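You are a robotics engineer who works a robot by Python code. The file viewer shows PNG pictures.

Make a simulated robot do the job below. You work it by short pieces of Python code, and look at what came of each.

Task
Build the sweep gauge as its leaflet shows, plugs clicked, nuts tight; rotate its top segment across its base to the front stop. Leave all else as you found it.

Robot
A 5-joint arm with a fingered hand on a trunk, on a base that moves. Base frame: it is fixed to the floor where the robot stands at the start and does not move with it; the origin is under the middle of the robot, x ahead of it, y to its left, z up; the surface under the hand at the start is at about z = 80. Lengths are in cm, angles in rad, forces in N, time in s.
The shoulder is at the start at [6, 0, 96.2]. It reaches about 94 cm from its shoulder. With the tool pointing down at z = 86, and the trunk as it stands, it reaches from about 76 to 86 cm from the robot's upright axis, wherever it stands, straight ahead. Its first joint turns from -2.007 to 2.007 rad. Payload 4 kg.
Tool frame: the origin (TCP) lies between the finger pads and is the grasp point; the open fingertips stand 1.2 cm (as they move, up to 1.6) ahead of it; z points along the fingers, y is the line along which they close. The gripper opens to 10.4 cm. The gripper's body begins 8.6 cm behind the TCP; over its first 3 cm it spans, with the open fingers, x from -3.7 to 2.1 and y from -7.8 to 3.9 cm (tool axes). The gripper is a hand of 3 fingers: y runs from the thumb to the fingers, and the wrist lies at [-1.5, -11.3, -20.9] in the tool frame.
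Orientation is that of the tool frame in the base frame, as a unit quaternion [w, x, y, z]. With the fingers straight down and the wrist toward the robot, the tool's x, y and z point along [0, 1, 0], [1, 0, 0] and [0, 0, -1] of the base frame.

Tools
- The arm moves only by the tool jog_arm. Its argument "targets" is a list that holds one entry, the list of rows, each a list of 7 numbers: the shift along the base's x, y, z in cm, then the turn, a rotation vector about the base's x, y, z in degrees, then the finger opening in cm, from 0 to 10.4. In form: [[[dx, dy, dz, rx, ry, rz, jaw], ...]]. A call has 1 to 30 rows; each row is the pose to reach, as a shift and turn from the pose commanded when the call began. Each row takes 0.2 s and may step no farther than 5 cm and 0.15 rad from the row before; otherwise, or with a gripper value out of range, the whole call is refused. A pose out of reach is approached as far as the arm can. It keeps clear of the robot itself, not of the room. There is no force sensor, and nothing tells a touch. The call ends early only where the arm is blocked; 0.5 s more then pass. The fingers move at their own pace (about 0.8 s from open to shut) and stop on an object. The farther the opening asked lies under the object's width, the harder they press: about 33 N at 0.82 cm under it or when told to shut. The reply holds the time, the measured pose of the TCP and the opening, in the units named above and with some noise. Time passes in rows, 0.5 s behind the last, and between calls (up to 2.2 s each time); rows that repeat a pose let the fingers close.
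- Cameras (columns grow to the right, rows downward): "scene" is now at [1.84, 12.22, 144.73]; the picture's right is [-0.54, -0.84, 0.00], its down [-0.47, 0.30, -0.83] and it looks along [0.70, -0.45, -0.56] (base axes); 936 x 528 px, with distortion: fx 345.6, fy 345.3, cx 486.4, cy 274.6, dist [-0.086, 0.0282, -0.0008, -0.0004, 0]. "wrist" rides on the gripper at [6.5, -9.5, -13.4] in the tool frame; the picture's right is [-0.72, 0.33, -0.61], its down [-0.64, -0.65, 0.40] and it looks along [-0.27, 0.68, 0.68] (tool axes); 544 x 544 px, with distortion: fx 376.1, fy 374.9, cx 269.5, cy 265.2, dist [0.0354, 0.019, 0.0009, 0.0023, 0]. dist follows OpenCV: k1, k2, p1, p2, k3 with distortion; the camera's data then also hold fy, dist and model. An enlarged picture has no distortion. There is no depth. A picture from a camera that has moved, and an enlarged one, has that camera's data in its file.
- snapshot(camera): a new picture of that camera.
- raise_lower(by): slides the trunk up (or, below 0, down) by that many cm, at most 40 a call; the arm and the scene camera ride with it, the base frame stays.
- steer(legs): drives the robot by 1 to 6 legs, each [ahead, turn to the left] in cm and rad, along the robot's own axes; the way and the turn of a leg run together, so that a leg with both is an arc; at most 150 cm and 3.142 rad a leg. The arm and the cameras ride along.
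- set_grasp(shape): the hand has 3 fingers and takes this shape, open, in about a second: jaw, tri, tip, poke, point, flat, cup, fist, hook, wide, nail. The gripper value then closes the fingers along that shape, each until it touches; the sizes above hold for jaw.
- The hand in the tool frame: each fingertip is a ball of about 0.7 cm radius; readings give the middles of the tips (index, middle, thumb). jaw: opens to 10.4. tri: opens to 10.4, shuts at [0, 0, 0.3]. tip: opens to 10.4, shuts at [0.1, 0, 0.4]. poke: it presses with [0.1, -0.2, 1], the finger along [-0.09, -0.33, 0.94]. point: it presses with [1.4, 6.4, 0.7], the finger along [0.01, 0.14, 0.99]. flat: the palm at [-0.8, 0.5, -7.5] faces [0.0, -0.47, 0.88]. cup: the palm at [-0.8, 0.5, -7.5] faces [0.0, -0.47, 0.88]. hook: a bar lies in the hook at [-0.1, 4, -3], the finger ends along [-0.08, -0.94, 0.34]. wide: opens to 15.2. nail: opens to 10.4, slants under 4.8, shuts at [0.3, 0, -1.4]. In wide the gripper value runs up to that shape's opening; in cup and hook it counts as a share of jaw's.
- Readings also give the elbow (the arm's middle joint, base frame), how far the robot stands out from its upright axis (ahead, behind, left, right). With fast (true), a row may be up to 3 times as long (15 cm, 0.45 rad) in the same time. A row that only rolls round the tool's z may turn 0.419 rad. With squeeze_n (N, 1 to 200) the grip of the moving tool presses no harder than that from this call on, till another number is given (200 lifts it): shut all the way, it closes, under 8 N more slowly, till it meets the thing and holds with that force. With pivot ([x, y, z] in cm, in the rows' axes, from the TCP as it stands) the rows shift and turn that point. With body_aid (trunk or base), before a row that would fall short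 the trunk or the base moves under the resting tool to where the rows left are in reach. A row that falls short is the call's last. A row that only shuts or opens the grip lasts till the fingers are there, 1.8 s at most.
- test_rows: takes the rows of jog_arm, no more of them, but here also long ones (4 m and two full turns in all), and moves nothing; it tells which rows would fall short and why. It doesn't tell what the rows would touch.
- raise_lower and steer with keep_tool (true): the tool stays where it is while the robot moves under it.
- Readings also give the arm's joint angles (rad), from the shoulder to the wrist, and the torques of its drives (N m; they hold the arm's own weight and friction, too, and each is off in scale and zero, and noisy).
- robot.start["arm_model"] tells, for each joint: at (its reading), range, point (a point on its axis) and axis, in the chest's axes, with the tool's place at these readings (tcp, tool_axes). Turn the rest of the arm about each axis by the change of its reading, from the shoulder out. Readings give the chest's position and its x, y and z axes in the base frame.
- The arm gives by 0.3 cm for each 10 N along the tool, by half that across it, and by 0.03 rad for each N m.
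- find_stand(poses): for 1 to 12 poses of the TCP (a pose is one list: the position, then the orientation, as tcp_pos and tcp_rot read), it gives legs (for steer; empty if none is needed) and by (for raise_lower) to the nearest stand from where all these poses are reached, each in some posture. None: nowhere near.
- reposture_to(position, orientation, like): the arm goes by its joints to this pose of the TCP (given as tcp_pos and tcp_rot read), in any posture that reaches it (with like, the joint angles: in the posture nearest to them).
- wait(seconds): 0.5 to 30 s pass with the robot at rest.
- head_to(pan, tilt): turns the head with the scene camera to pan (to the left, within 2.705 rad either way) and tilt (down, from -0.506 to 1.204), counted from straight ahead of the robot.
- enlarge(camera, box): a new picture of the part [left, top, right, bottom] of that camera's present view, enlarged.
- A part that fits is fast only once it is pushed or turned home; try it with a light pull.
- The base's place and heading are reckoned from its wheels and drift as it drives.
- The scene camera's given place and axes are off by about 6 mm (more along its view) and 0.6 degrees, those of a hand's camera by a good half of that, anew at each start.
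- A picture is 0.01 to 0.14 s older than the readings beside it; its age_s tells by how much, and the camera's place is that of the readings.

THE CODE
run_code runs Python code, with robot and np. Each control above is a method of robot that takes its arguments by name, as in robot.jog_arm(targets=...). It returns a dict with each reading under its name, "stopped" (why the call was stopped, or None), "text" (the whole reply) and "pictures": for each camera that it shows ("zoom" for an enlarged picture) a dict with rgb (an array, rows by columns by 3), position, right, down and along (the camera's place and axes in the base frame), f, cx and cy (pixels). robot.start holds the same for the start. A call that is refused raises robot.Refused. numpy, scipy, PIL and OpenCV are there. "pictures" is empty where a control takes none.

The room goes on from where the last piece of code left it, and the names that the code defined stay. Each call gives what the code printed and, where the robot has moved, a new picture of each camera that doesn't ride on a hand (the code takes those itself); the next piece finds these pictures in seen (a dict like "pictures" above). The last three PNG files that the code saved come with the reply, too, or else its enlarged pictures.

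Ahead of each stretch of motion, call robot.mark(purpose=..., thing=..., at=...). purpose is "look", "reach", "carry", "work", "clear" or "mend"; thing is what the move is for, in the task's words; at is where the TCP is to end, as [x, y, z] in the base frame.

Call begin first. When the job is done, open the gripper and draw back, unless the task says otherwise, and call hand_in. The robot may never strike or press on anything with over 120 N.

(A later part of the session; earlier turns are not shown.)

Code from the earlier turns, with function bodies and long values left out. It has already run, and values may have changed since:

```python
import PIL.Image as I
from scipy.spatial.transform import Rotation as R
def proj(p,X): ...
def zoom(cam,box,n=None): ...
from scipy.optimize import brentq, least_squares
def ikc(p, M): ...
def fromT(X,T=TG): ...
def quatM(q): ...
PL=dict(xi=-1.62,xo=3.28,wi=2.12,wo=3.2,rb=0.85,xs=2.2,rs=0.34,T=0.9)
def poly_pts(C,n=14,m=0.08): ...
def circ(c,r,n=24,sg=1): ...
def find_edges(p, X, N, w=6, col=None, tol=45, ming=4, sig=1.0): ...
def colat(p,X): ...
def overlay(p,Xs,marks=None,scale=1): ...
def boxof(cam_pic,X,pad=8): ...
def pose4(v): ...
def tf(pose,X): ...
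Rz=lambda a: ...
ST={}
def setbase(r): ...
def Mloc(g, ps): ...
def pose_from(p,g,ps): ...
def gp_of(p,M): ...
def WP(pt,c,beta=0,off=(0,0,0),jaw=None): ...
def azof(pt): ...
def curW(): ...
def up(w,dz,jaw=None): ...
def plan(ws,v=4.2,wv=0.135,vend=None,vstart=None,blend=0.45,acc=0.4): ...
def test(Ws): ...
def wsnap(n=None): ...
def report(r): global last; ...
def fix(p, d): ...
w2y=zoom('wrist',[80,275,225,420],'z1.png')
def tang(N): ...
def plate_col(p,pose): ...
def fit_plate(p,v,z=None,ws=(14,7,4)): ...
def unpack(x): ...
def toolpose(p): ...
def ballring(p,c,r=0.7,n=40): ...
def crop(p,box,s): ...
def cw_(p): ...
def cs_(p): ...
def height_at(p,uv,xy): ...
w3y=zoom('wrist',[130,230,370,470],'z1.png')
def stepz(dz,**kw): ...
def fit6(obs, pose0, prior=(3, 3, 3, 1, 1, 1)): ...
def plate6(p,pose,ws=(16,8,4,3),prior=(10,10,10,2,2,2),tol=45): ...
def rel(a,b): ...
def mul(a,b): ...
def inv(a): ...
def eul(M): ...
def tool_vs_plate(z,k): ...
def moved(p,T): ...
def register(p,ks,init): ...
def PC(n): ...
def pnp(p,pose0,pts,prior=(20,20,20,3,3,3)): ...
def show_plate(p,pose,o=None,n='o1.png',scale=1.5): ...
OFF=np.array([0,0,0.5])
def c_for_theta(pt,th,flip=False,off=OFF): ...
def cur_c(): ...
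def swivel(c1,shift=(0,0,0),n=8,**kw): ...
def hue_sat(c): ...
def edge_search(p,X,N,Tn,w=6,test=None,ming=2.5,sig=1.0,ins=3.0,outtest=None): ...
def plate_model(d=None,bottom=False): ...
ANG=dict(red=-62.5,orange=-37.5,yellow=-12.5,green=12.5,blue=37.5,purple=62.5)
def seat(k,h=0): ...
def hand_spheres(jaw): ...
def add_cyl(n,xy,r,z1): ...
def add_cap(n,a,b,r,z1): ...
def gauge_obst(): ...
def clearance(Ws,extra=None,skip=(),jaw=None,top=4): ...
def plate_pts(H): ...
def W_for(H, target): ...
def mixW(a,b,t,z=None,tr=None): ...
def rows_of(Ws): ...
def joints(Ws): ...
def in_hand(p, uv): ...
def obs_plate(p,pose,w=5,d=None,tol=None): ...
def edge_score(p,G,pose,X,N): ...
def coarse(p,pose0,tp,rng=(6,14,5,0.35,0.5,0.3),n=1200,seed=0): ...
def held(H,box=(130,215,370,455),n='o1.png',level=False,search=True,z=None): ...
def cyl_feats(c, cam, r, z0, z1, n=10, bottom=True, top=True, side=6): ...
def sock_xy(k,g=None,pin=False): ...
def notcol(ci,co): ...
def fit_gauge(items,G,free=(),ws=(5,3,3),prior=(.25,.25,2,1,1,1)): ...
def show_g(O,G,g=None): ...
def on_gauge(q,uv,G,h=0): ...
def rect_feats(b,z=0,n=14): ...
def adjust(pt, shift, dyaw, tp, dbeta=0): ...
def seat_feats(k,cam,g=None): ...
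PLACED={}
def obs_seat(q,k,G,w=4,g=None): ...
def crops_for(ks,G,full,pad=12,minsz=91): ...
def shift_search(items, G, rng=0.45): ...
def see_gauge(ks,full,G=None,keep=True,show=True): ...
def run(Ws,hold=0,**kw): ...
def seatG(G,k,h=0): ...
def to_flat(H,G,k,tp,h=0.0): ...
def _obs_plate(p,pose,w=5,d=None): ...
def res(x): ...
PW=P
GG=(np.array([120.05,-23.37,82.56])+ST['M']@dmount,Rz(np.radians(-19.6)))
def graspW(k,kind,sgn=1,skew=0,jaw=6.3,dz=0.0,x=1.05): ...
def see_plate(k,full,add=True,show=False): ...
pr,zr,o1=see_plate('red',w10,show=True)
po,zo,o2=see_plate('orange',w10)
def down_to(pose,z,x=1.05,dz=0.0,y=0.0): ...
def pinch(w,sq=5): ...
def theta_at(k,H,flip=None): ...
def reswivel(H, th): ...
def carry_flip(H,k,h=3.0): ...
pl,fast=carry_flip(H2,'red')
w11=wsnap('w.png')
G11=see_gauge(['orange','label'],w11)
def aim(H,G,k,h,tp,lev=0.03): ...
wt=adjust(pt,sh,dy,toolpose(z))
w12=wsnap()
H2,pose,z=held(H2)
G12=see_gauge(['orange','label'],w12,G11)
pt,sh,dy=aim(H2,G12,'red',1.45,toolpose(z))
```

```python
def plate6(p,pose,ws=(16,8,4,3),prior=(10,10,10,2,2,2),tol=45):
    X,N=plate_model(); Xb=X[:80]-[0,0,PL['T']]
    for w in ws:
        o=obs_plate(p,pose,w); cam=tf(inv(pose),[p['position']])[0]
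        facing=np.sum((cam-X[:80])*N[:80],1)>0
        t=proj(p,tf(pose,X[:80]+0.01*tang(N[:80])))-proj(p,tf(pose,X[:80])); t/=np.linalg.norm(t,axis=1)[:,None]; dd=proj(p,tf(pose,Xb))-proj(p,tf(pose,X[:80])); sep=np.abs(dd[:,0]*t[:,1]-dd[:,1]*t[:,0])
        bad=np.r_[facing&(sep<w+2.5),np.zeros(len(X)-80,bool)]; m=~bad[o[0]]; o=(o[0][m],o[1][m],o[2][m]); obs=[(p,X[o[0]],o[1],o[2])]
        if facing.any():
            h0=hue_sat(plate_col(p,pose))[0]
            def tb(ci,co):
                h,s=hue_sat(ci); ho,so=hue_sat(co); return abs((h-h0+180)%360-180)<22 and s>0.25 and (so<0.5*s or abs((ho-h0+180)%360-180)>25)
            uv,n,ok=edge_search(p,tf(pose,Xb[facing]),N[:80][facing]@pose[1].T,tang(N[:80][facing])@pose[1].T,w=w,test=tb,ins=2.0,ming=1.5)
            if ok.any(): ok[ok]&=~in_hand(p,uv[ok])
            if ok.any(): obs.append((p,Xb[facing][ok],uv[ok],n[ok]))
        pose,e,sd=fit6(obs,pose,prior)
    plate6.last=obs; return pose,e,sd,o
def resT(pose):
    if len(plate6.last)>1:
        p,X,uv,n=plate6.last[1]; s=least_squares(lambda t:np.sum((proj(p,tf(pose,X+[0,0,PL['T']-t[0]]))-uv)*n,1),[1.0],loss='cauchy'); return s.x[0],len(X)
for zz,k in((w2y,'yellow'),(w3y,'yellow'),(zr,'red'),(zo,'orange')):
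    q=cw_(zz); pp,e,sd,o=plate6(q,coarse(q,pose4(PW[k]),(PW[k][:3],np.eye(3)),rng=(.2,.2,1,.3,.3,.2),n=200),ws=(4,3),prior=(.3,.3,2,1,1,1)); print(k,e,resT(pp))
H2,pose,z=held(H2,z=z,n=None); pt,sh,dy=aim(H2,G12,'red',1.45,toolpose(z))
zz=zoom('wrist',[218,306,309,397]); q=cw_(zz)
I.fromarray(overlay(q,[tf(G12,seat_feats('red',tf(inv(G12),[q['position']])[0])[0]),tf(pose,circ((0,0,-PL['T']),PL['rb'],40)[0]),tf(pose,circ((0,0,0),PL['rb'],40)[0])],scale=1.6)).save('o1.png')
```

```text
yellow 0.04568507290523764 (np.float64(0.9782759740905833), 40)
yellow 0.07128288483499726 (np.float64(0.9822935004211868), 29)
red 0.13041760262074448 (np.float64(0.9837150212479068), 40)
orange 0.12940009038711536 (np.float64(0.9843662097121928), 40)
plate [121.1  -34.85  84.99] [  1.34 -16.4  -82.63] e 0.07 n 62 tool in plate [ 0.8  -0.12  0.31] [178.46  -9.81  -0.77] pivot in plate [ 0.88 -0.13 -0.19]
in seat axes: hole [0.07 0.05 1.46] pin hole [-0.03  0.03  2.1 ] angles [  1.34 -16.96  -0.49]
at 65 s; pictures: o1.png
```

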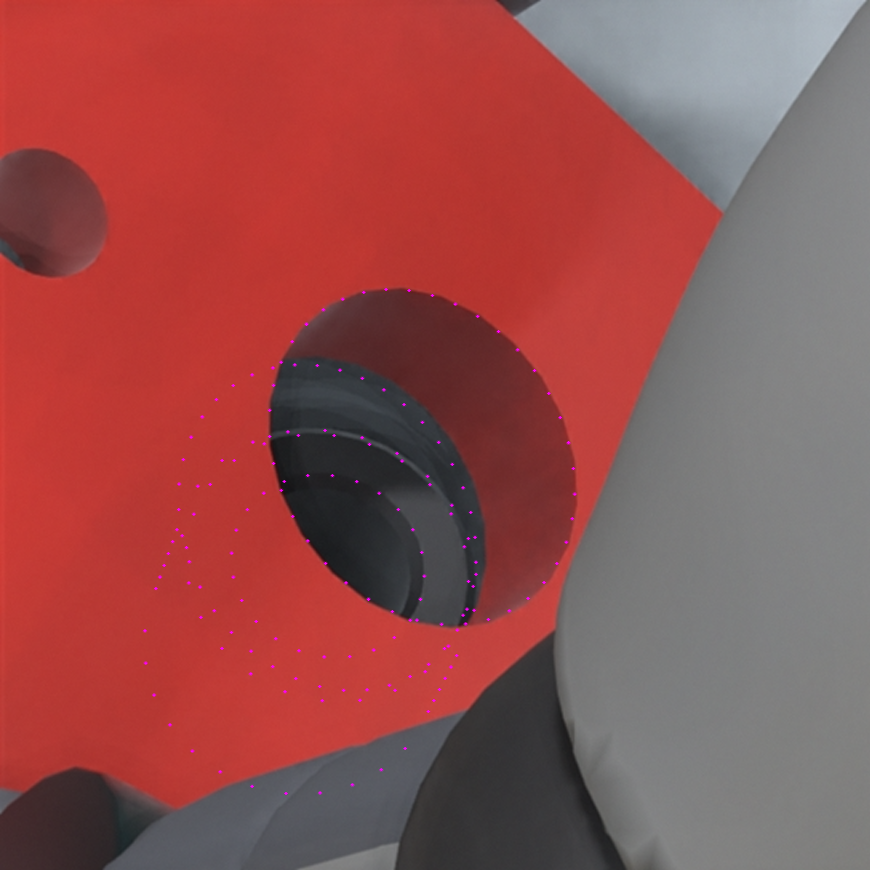

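```python
def insert_rows(H,G,k,z,h1=0.75,hflat=0.0):
    tp=toolpose(z); pt,sh,dy=aim(H,G,k,h1,tp); wa=adjust(pt,sh,dy,tp); wa[5]=0
    piv=tf(inv(H),[OFF])[0]; now=tf(tp,[OFF])[0]; want=tf(seatG(G,k,hflat),[piv])[0]; wb=adjust(now,want-now,dy,tp); wb[5]=0
    top=ST['p'][2]-wa[2]; return [up(wa,top*0.75),up(wa,top*0.5),up(wa,top*0.25),wa]+[mixW(wa,wb,t) for t in(.25,.5,.75,1)]
r=run(insert_rows(H2,G12,'red',z))
w13=wsnap('w.png'); H2,pose,z=held(H2,level=True); G13=see_gauge(['orange','label'],w13,G12,show=False); pt,sh,dy=aim(H2,G13,'red',0,toolpose(z))
```

```text
in seat axes: hole [0.07 0.05 1.46] pin hole [-0.03  0.03  2.1 ] angles [  1.34 -16.96  -0.49]
t 67.5 tcp [121.29 -35.71  83.93] err [0.05 0.03 0.03] rot err deg [-0.04  0.01 -0.18] grip 4.91 tips [[0.05, 3.04, 0.41], [-0.94, -0.35, -5.72], [-0.01, -3.44, 0.27]] tq [-0.24, -28.78, -0.32, -3.03, -0.05, 0.37, 0.01] stopped None
plate [121.11 -34.87  83.6 ] [  0.99  -2.3  -82.28] e 0.08 n 77 tool in plate [ 0.7  -0.11  0.21] [178.69 -23.18  -0.46] pivot in plate [ 0.9  -0.12 -0.25]
gauge [119.54 -23.48  82.66] [  0.33   0.18 -19.66] e 0.27 n [83, 22] sd [0.129, 0.129, 0.033, 0.009, 0.004, 0.045]
in seat axes: hole [0.05 0.02 0.03] pin hole [0.04 0.01 0.14] angles [ 1.   -2.68 -0.11]
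at 67 s; pictures: scene, w.png, o1.png
```

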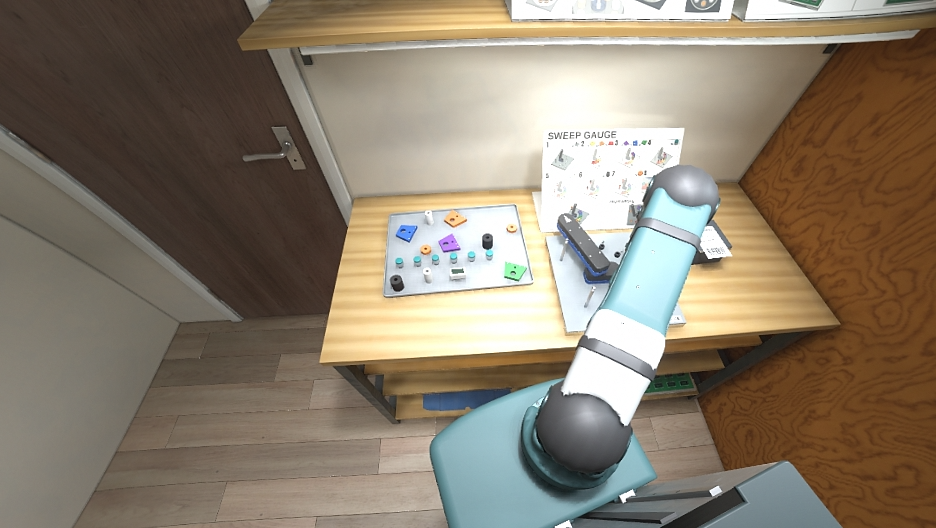

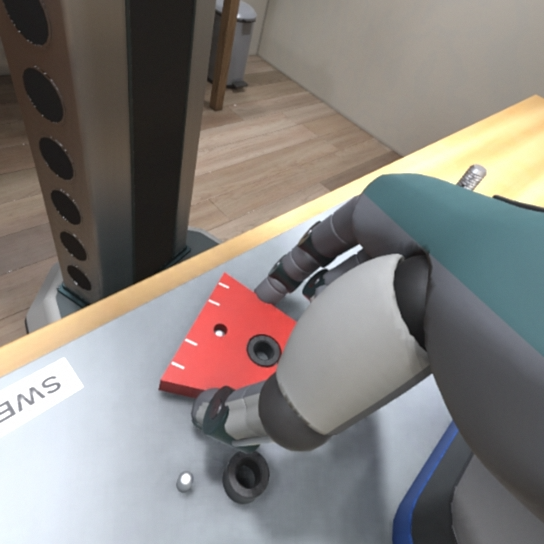

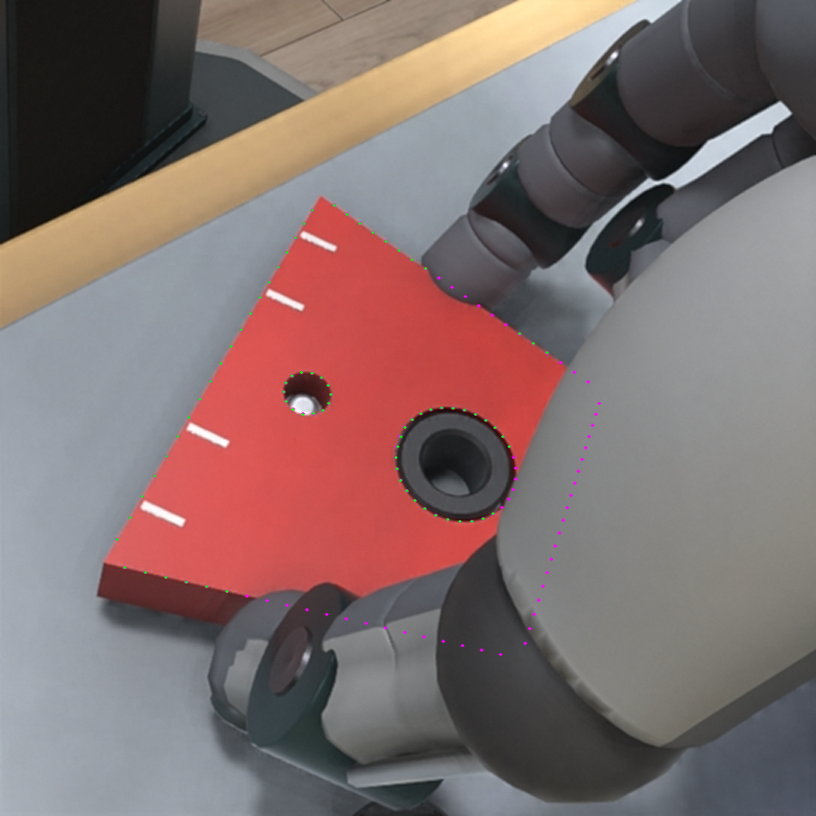

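```python
PLACED['red']=seatG((np.zeros(3),np.eye(3)),'red')
def fit30(ws,**kw):
    for wv in(0.147,0.16,0.17,0.18,0.2):
        pl=plan(ws,wv=wv,v=4.6*wv/0.147,**kw)
        if len(pl)<=30: break
    return pl,wv>0.15
wg=graspW('orange','t',1)
robot.mark(purpose='clear',thing='red scale plate',at=(ST['p']+[0,0,8]).tolist())
wo=curW(); wo[5]=6.2
r=run([wo],hold=1)
w0_=curW(); wt=up(wg,2.5)
pl,fast=fit30([mixW(w0_,wt,0,92,0.0),mixW(w0_,wt,0.1,100,0.2),mixW(w0_,wt,0.9,98,0.8),mixW(w0_,wt,1,88,0.98),wt]); test(pl); clearance(pl); joints(pl); print(fast)
```

```text
orange phi 30.4 theta 25.2
t 68.6 tcp [121.3  -35.68  83.91] err [0.06 0.06 0.01] rot err deg [-0.05 -0.01 -0.26] grip 6.52 tips [[0.09, 3.74, 0.39], [-0.93, -0.41, -4.83], [-0.04, -4.03, 0.31]] tq [-0.27, -29.21, -0.2, -2.72, -0.03, 0.57, -0.02] stopped None
19 rows: every row is in reach
fingertips at the last pose, as now bent (base frame): [[91.2, 17.7, 83.8], [91.8, 13.3, 88.9], [94.6, 10.6, 83.9]]
clear: [('spacer1', (3.3, 18, 7)), ('top', (3.4, 0, 10)), ('studF', (3.5, 0, 8)), ('lower', (5.4, 0, 4))]
q min [ 0.02  0.58  1.29 -0.01 -2.47] max [ 0.87  1.1   1.67  1.51 -0.66] D 52.1..59.9
False
at 69 s; pictures: scene
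```

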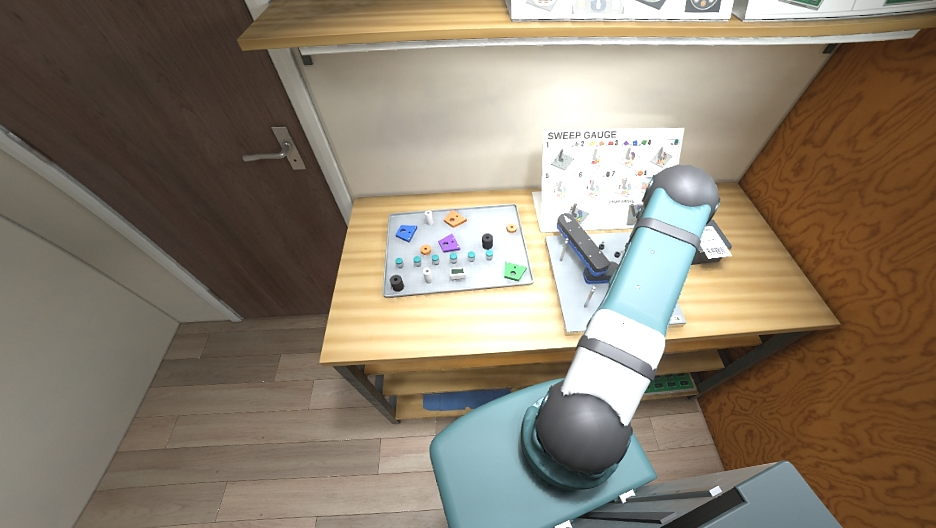

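```python
robot.mark(purpose='reach',thing='orange scale plate',at=wg[:3].tolist())
r=run(pl)
w14=wsnap('w.png'); po,zo,o1=see_plate('orange',w14,show=True)
t=rel(po,toolpose(zo)); print('pivot in plate',tf(t,[OFF])[0],eul(t[1]))
zoom('scene',[580,245,690,325],'z1.png')
print('clear at grasp'); clearance([wg])
```

```text
t 72.9 tcp [92.87 14.4  83.95] err [ 0.26  0.18 -0.23] rot err deg [ 0.06 -0.22  0.01] grip 6.45 tips [[-0.06, 3.82, 0.51], [-0.91, -0.44, -4.67], [0.05, -3.9, 0.21]] tq [-0.34, -32.62, -0.13, -3.9, -0.05, -0.72, -0.05] stopped None
orange seen-map [ 0.08  0.01 -0.17] [-0.2   0.05  0.1 ] e 0.13 n 113 tool by picture - cmd [ 0.1   0.01 -0.34]
pivot in plate [ 1.07 -0.03  2.21] [179.93  25.41 179.84]
clear at grasp
clear: [('spacer1', (2.1, 0, 8)), ('plug4', (6.2, 0, 15)), ('plug3', (6.7, 0, 15)), ('display', (7.6, 0, 15))]
at 73 s; pictures: scene, w.png, o1.png, z1.png
```

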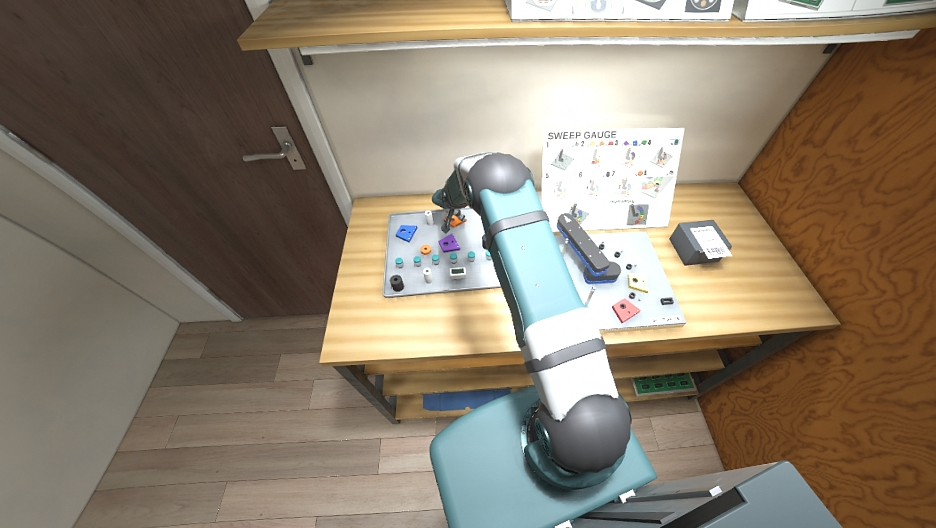

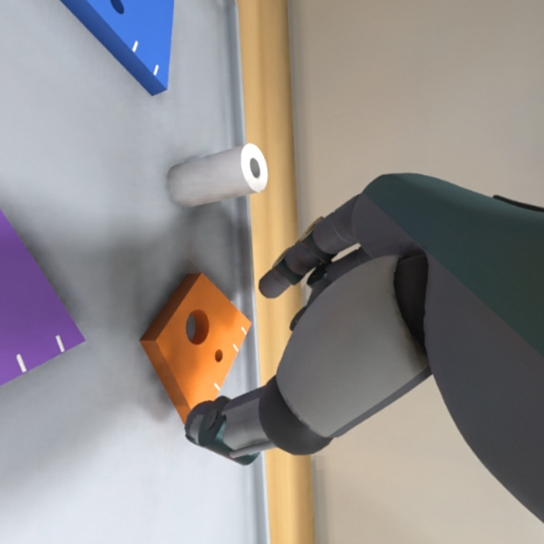

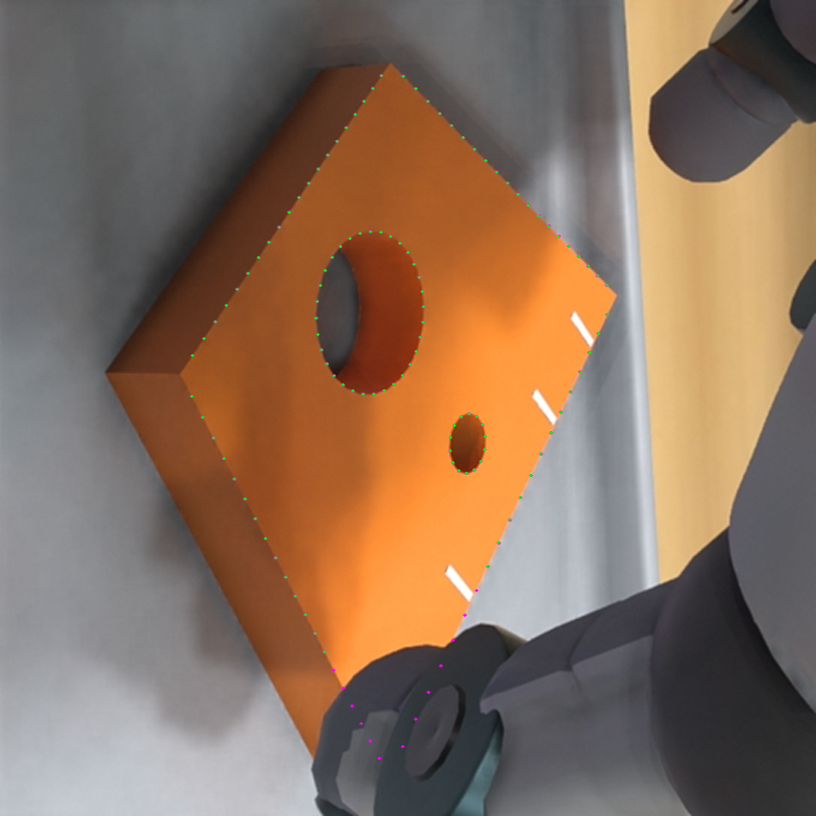

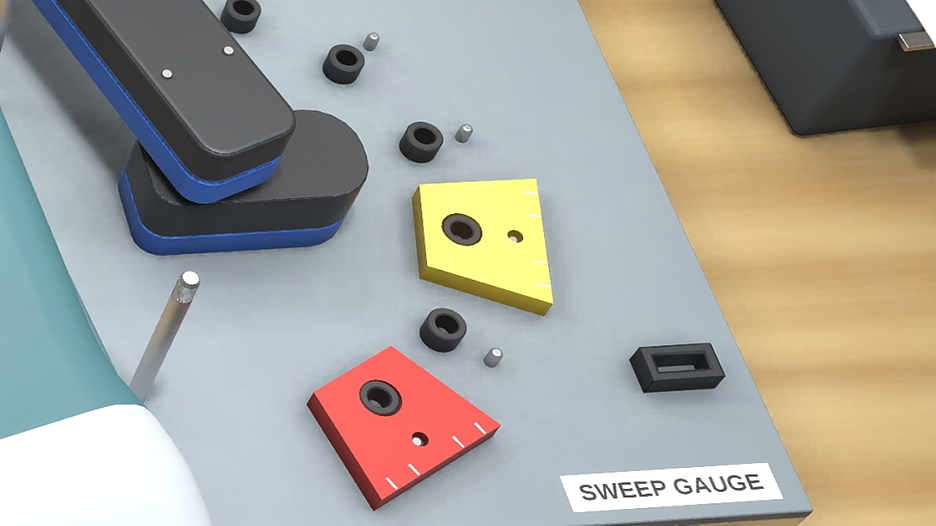

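```python
OFF=np.array([0.15,0,0.5])
def expectH(pose,z,w):
    # thing stays put while the hand goes from the picture's pose to w
    tp=toolpose(z); M=pose_from(w[:3],w[3],w[4]); return rel((tp[0]+w[:3]-ST['p'],M@ST['M'].T@tp[1]),pose)
wg=down_to(po,zo,x=1.05,dz=0.24); Hg=expectH(po,zo,wg); r=pinch(wg)
H3,pose,z=held(Hg,level=True,n='o2.png')
th=theta_at('orange',H3); p0=ST['p']+ST['M']@OFF; sft=np.array([1.6,-1.6,0]); c1=c_for_theta(p0+sft,th-11,off=OFF); print(th,cur_c(),c1)
pl=swivel(c1,shift=sft,wv=0.12,n=12); clearance(pl,jaw=5.3)
```

```text
t 75.3 tcp [92.73 14.35 82.34] err [0.02 0.06 0.2 ] rot err deg [ 0.12 -0.16  0.16] grip 4.14 tips [[0.03, 2.53, 0.39], [-0.88, -0.4, -5.07], [0.01, -2.75, 0.19]] tq [-0.21, -28.61, 0.03, -2.69, -0.04, -0.17, 0.07] stopped None
plate [91.94 13.92 81.27] [-0.09  0.08 24.91] e 0.09 n 90 tool in plate [0.81 0.11 1.04] [179.79  25.54 179.8 ] pivot in plate [0.89 0.12 0.53]
2.9700321668362077 114.83765234930074 70.55868739213004
clear: [('spacer1', (2.9, 0, 8)), ('roller1', (6.8, 9, 2)), ('plug4', (7.1, 0, 15)), ('plug3', (7.5, 0, 15))]
at 75 s; pictures: scene, o2.png
```

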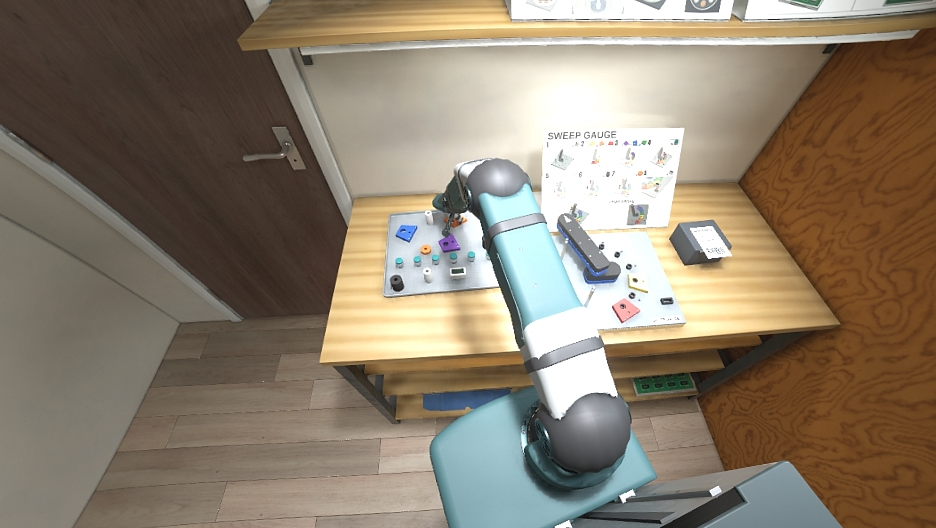

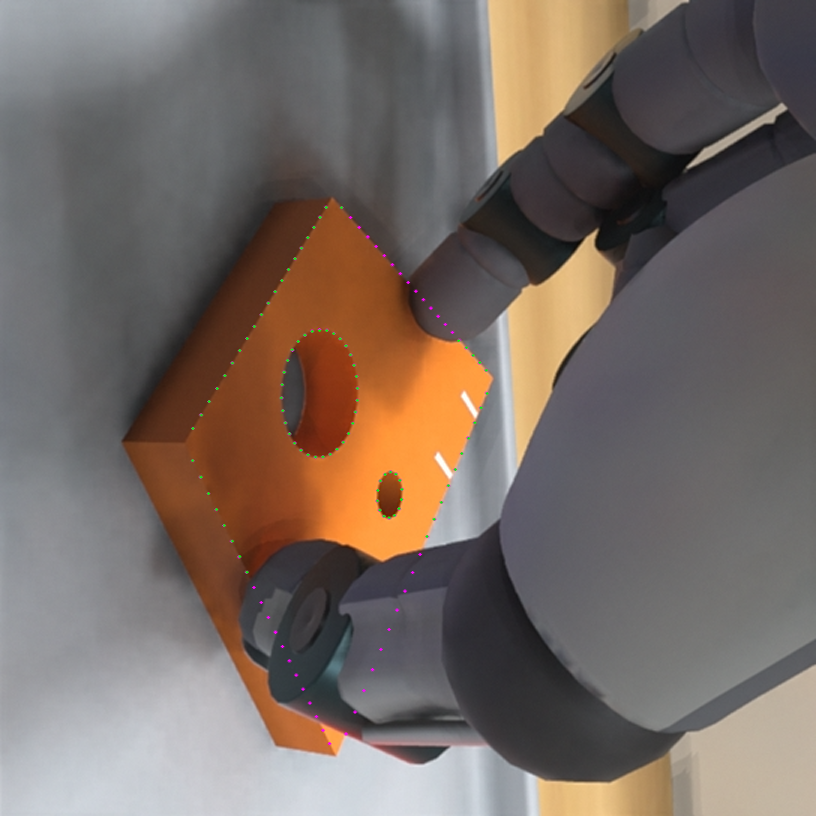

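```python
robot.mark(purpose='mend',thing='orange scale plate',at=(ST['p']+[0,0,-0.3]).tolist())
wo=curW(); wo[5]=6.2; wl=up(wo,-0.33); wl[:2]+=0.12*np.array([np.cos(0.43),np.sin(0.43)])
r=run([wo,wo,mixW(wo,wl,.5),wl])
Hn,po,zo=held(expectH(pose,z,wl) if False else H3,n='o2.png')
```

```text
t 77.1 tcp [92.83 14.42 81.81] err [ 0.01  0.08 -0.  ] rot err deg [-0.11 -0.07  0.07] grip 6.29 tips [[0.05, 3.9, 0.46], [-0.91, -0.32, -4.7], [-0.01, -3.94, 0.36]] tq [0.01, -32.44, -0.19, -4.18, -0.04, -0.67, 0.0] stopped None
plate [92.05 13.86 81.31] [-0.04  0.1  25.13] e 0.09 n 91 tool in plate [0.9  0.11 0.45] [-179.96   25.53  179.76] pivot in plate [ 0.98  0.11 -0.06]
at 77 s; pictures: scene, o2.png
```

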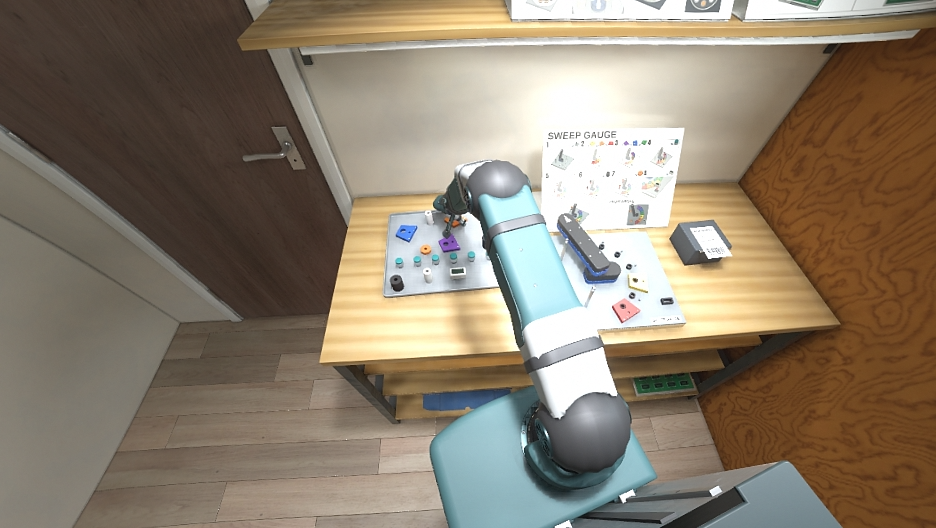

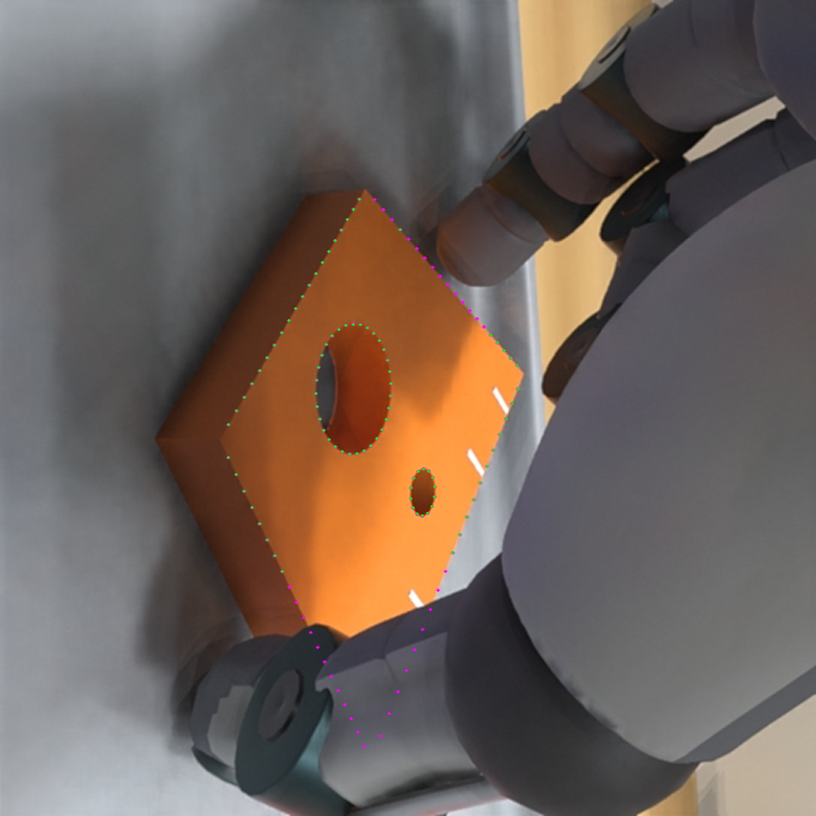

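```python
robot.mark(purpose='work',thing='orange scale plate',at=ST['p'].tolist())
wc=curW(); wc[5]=0; r=run([wc],squeeze_n=5)
H3,pose,z=held(Hn,n=None)
assert r['grip_width']>4.75
th=theta_at('orange',H3); p0=ST['p']+ST['M']@OFF; sft=np.array([1.6,-1.6,0]); c1=c_for_theta(p0+sft,th-11,off=OFF); print(th,cur_c(),c1)
pl=swivel(c1,shift=sft,wv=0.12,n=12); r=run(pl)
H3,pose,z=held(H3,level=True)
```

```text
t 78.4 tcp [92.82 14.43 81.86] err [0.   0.09 0.05] rot err deg [-0.11 -0.07  0.07] grip 4.96 tips [[0.0, 3.08, 0.39], [-0.9, -0.45, -5.09], [0.04, -3.39, 0.44]] tq [-0.28, -31.61, -0.08, -4.26, -0.04, -0.64, -0.01] stopped None
plate [92.08 13.86 81.33] [ 0.2   0.04 25.1 ] e 0.11 n 93 tool in plate [0.87 0.14 0.48] [-179.7    25.49  179.91] pivot in plate [ 0.95  0.14 -0.04]
2.939254787222662 114.75505789936938 70.43672622452169
t 80.8 tcp [94.91 12.77 81.82] err [0.22 0.07 0.05] rot err deg [0.14 0.06 0.05] grip 4.9 tips [[0.0, 3.08, 0.39], [-0.87, -0.33, -5.7], [-0.02, -3.29, 0.41]] tq [-0.2, -30.54, 0.04, -3.3, -0.02, -0.43, -0.11] stopped None
plate [93.84 13.18 81.13] [  0.6   -1.72 -19.97] e 0.30 n 62 tool in plate [1.04 0.05 0.61] [-179.45   -9.68 -179.72] pivot in plate [0.81 0.04 0.14]
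at 81 s; pictures: scene, o1.png
```

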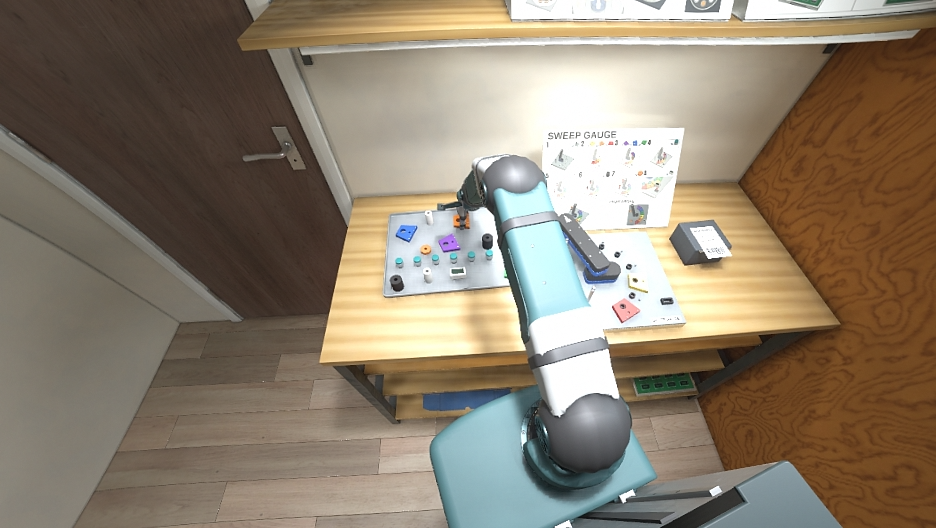

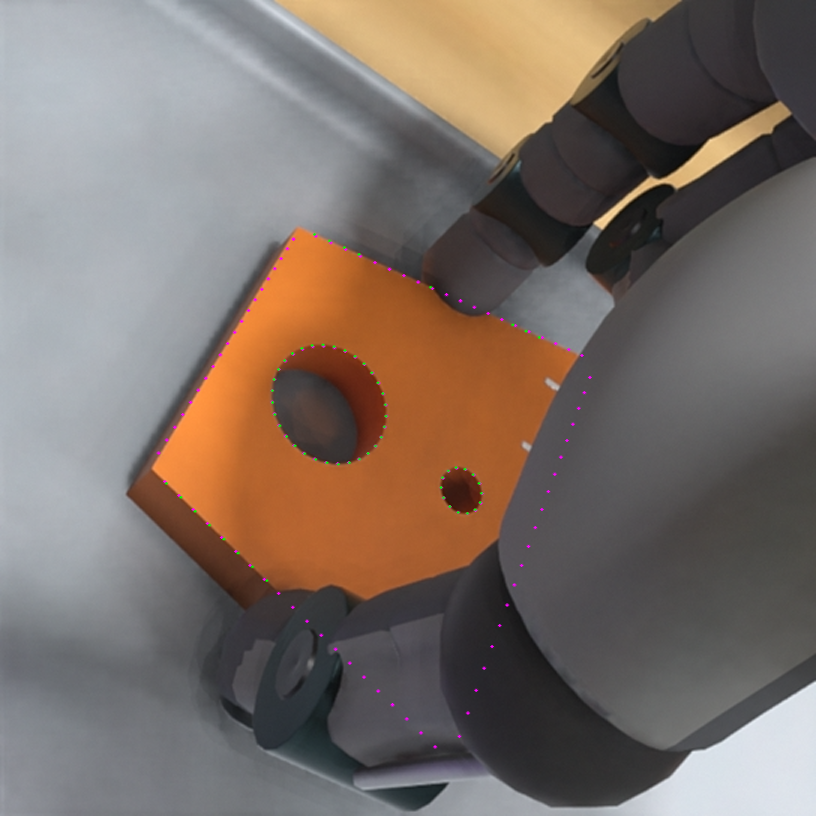

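```python
def plate6(p,pose,ws=(16,8,4,3),prior=(10,10,10,2,2,2),tol=45):
    X,N=plate_model(); Xb=X[:80]-[0,0,PL['T']]
    for w in ws:
        o=obs_plate(p,pose,w); cam=tf(inv(pose),[p['position']])[0]
        facing=np.sum((cam-X[:80])*N[:80],1)>0
        t=proj(p,tf(pose,X[:80]+0.01*tang(N[:80])))-proj(p,tf(pose,X[:80])); t/=np.linalg.norm(t,axis=1)[:,None]; dd=proj(p,tf(pose,Xb))-proj(p,tf(pose,X[:80])); sep=np.abs(dd[:,0]*t[:,1]-dd[:,1]*t[:,0])
        bad=np.r_[facing&(sep<w+2.5),np.zeros(len(X)-80,bool)]; m=~bad[o[0]]; o=(o[0][m],o[1][m],o[2][m]); obs=[(p,X[o[0]],o[1],o[2])]
        facing&=sep>=w+4
        if facing.any():
            h0=hue_sat(plate_col(p,pose))[0]
            def tb(ci,co):
                h,s=hue_sat(ci); ho,so=hue_sat(co); return abs((h-h0+180)%360-180)<22 and s>0.25 and (so<0.5*s or abs((ho-h0+180)%360-180)>25)
            uv,n,ok=edge_search(p,tf(pose,Xb[facing]),N[:80][facing]@pose[1].T,tang(N[:80][facing])@pose[1].T,w=w,test=tb,ins=2.0,ming=1.5)
            if ok.any(): ok[ok]&=~in_hand(p,uv[ok])
            if ok.any(): obs.append((p,Xb[facing][ok],uv[ok],n[ok]))
        pose,e,sd=fit6(obs,pose,prior)
    plate6.last=obs; return pose,e,sd,o
H3,pose,z=held(H3,z=z,n=None)
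def turnH(H,dth):
    Q=R.from_rotvec([0,np.radians(dth),0]).as_matrix(); return OFF+Q@(H[0]-OFF),Q@H[1]
Hs=turnH(H3,11.0); print(eul(inv(Hs)[1]))
if abs(eul(inv(Hs)[1])[1]-3)>5: Hs=turnH(H3,-11.0); print('other',eul(inv(Hs)[1]))
GG=(np.array([119.6,-23.58,82.65]),Rz(np.radians(-19.64)))
w0_=curW(); wt=W_for(Hs,seatG(GG,'orange',2.2)); wt[5]=0
pl,fast=fit30([mixW(w0_,wt,0,90,0.3),mixW(w0_,wt,0.25,98,0.8),mixW(w0_,wt,0.95,98,1),up(wt,3),wt]); test(pl); clearance(pl,plate_pts(Hs),jaw=5.3); clearance([up(wt,-1.5)],jaw=6.3)
```

```text
plate [93.79 13.13 81.25] [ -0.13   0.03 -19.04] e 0.06 n 77 tool in plate [1.06 0.1  0.52] [179.82  -7.92 179.46] pivot in plate [0.84 0.1  0.05]
[179.82   3.08 179.43]
   tilt at target [0.01 0.53 0.  ]
18 rows: every row is in reach
fingertips at the last pose, as now bent (base frame): [[129.2, -32.3, 86.0], [126.7, -34.7, 92.1], [123.8, -35.8, 86.1]]
clear: [('lower', (3.7, 17, 51)), ('studR', (4.5, 9, 44)), ('top', (5.4, 13, 53)), ('spacer1', (6.3, 0, 54))]
clear: [('studF', (5.0, 0, 15)), ('lower', (5.5, 0, 6)), ('top', (7.7, 0, 4)), ('studR', (16.7, 0, 15))]
at 81 s; pictures: scene
```

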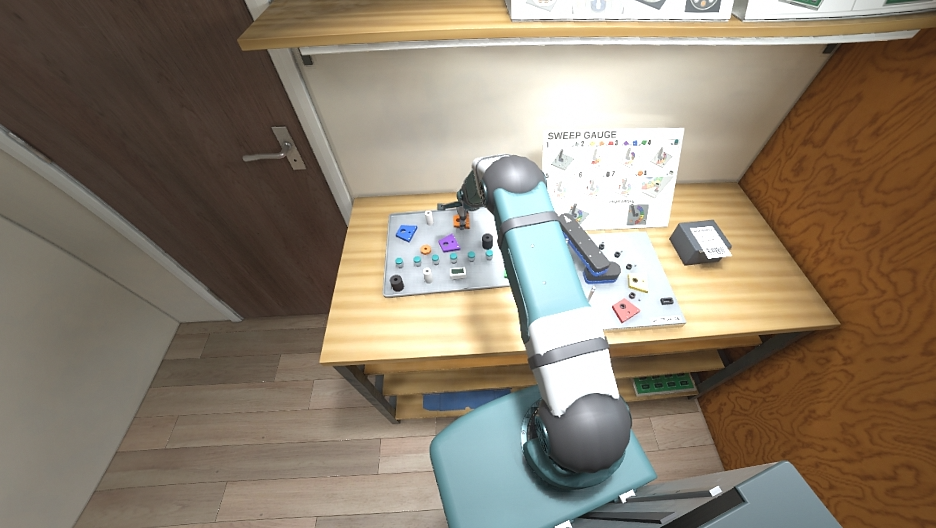

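```python
robot.mark(purpose='carry',thing='orange scale plate',at=(wt[:3]-[0,0,1.3]).tolist())
r=run(plan([up(curW(),1.5)]))
H3,pose,z=held(Hs,n=None)
pz=tf(inv(H3),[OFF])[0][2]
assert r['grip_width']>4.7 and pz<0.16 and pose[0][2]>82.3
w0_=curW(); wt=W_for(H3,seatG(GG,'orange',2.2)); wt[5]=0
pl,fast=fit30([mixW(w0_,wt,0,90,0.3),mixW(w0_,wt,0.25,98,0.8),mixW(w0_,wt,0.95,98,1),up(wt,3),wt]); r=run(pl)
w15=wsnap('w.png'); H3,pose,z=held(H3)
```

```text
t 81.7 tcp [94.8  12.69 83.23] err [ 0.11 -0.01 -0.04] rot err deg [ 0.01 -0.03  0.05] grip 4.05 tips [[0.07, 2.52, 0.37], [-0.87, -0.33, -5.7], [-0.03, -2.7, 0.19]] tq [-0.44, -31.93, -0.03, -4.33, -0.01, -0.6, -0.02] stopped None
plate [93.48 12.64 81.38] [ -0.14   0.17 -17.73] e 0.08 n 77 tool in plate [1.2  0.53 1.9 ] [179.8   -7.74 178.17] pivot in plate [0.99 0.54 1.42]
Traceback (most recent call last):
  File "code57", line 6, in <module>
    assert r['grip_width']>4.7 and pz<0.16 and pose[0][2]>82.3
           ^^^^^^^^^^^^^^^^^^^^^^^^^^^^^^^^^^^^^^^^^^^^^^^^^^^
AssertionError
at 83 s; pictures: scene, 173_zoom.png
```

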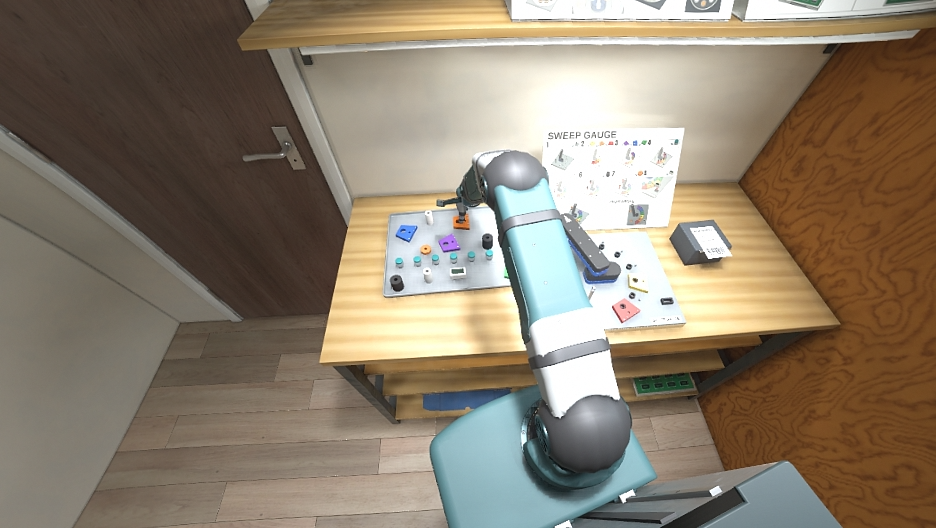

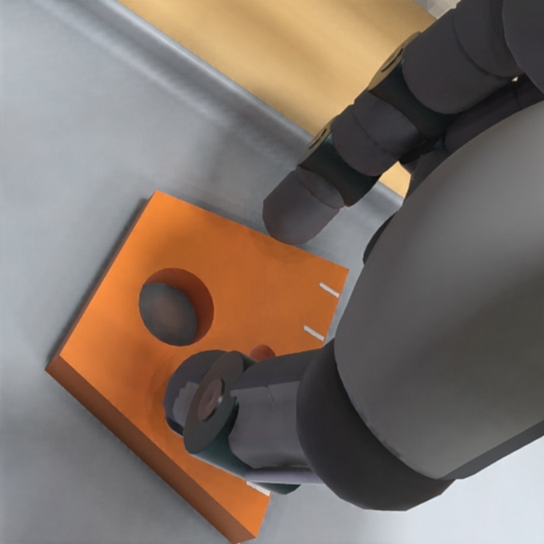

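```python
robot.mark(purpose='mend',thing='orange scale plate',at=[94.5,12.3,81.6])
tp=toolpose(z); now=tf(tp,[OFF])[0]; want=tf(pose,[[1.05,0.1,-0.19]])[0]
wg=adjust(now,want-now,1.6,tp); wg[5]=6.3; print(wg,curW())
wg[2]=min(wg[2],81.66)
wo=curW(); wo[5]=6.3; wa=up(wg,ST['p'][2]-wg[2]-0.15)
Hg=expectH(pose,z,wg); wc=wg.copy(); wc[5]=0
r=run([wo,wa,up(wg,0.9),up(wg,0.4),up(wg,0.1),wg,wc],squeeze_n=5)
H3,pose,z=held(Hg,n=None)
assert r['grip_width']>4.8
robot.mark(purpose='carry',thing='orange scale plate',at=(wt[:3]-[0,0,1.3]).tolist())
r=run(plan([up(curW(),1.5)]))
H3,pose,z=held(H3)
```

```text
[94.61 12.27 81.66 -0.92  0.2   6.3 ] [94.69 12.7  83.27 -0.91  0.23  0.  ]
t 86.0 tcp [94.78 12.27 81.71] err [0.17 0.   0.05] rot err deg [-0.04  0.09 -0.13] grip 5.11 tips [[0.01, 3.15, 0.36], [-0.84, -0.3, -4.91], [0.02, -3.49, 0.29]] tq [-0.44, -32.22, -0.18, -4.35, -0.04, -0.69, 0.02] stopped None
plate [93.58 12.52 81.35] [ -0.59  -0.31 -17.58] e 0.06 n 82 tool in plate [1.23 0.17 0.26] [179.49  -7.08 179.49] pivot in plate [ 1.02  0.18 -0.22]
t 86.9 tcp [94.76 12.43 83.15] err [ 0.15  0.16 -0.01] rot err deg [-0.04  0.09 -0.13] grip 4.94 tips [[0.01, 3.15, 0.36], [-0.83, -0.42, -5.62], [-0.02, -3.4, 0.36]] tq [-0.56, -33.17, -0.14, -4.24, -0.04, -0.58, -0.03] stopped None
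plate [93.45 12.65 82.69] [ -0.2   -0.39 -17.56] e 0.09 n 86 tool in plate [1.2  0.17 0.3 ] [179.9   -7.24 179.49] pivot in plate [ 0.99  0.17 -0.18]
at 87 s; pictures: scene, o1.png
```

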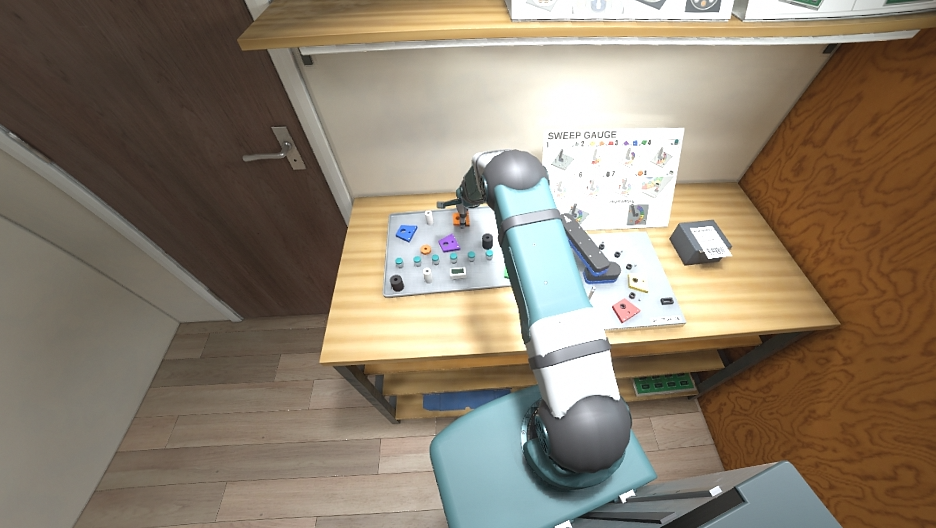

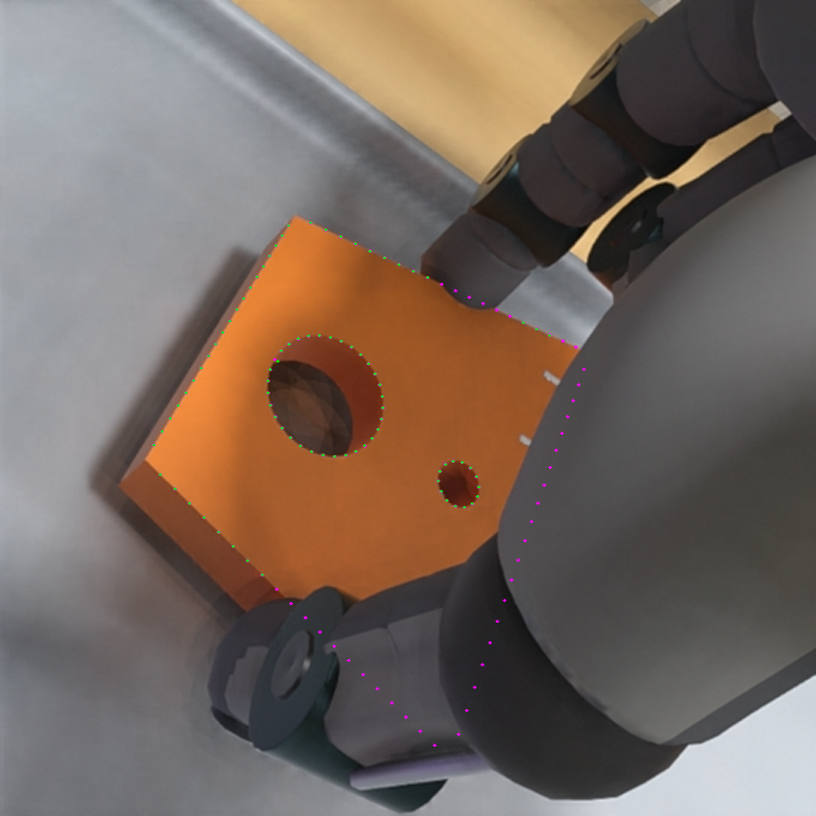

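```python
w0_=curW(); wt=W_for(H3,seatG(GG,'orange',2.0)); wt[5]=0
pl,fast=fit30([mixW(w0_,wt,0,90,0.3),mixW(w0_,wt,0.25,98,0.8),mixW(w0_,wt,0.95,98,1),up(wt,3),wt]); r=run(pl)
w15=wsnap('w.png'); H3,pose,z=held(H3)
```

```text
tilt at target [-0.09 -9.92 -0.03]
t 91.0 tcp [126.71 -34.3   86.16] err [ 0.12 -0.21  0.03] rot err deg [-0.05  0.02 -0.21] grip 4.94 tips [[0.01, 3.15, 0.36], [-0.83, -0.42, -5.62], [-0.02, -3.4, 0.36]] tq [-0.59, -22.01, 0.01, -2.0, -0.02, -0.57, 0.04] stopped None
plate [125.88 -33.32  85.52] [ -0.12  -9.78 -57.41] e 0.07 n 86 tool in plate [1.17 0.17 0.28] [179.85  -7.03 179.56] pivot in plate [ 0.96  0.17 -0.2 ]
at 91 s; pictures: scene, w.png, o1.png
```

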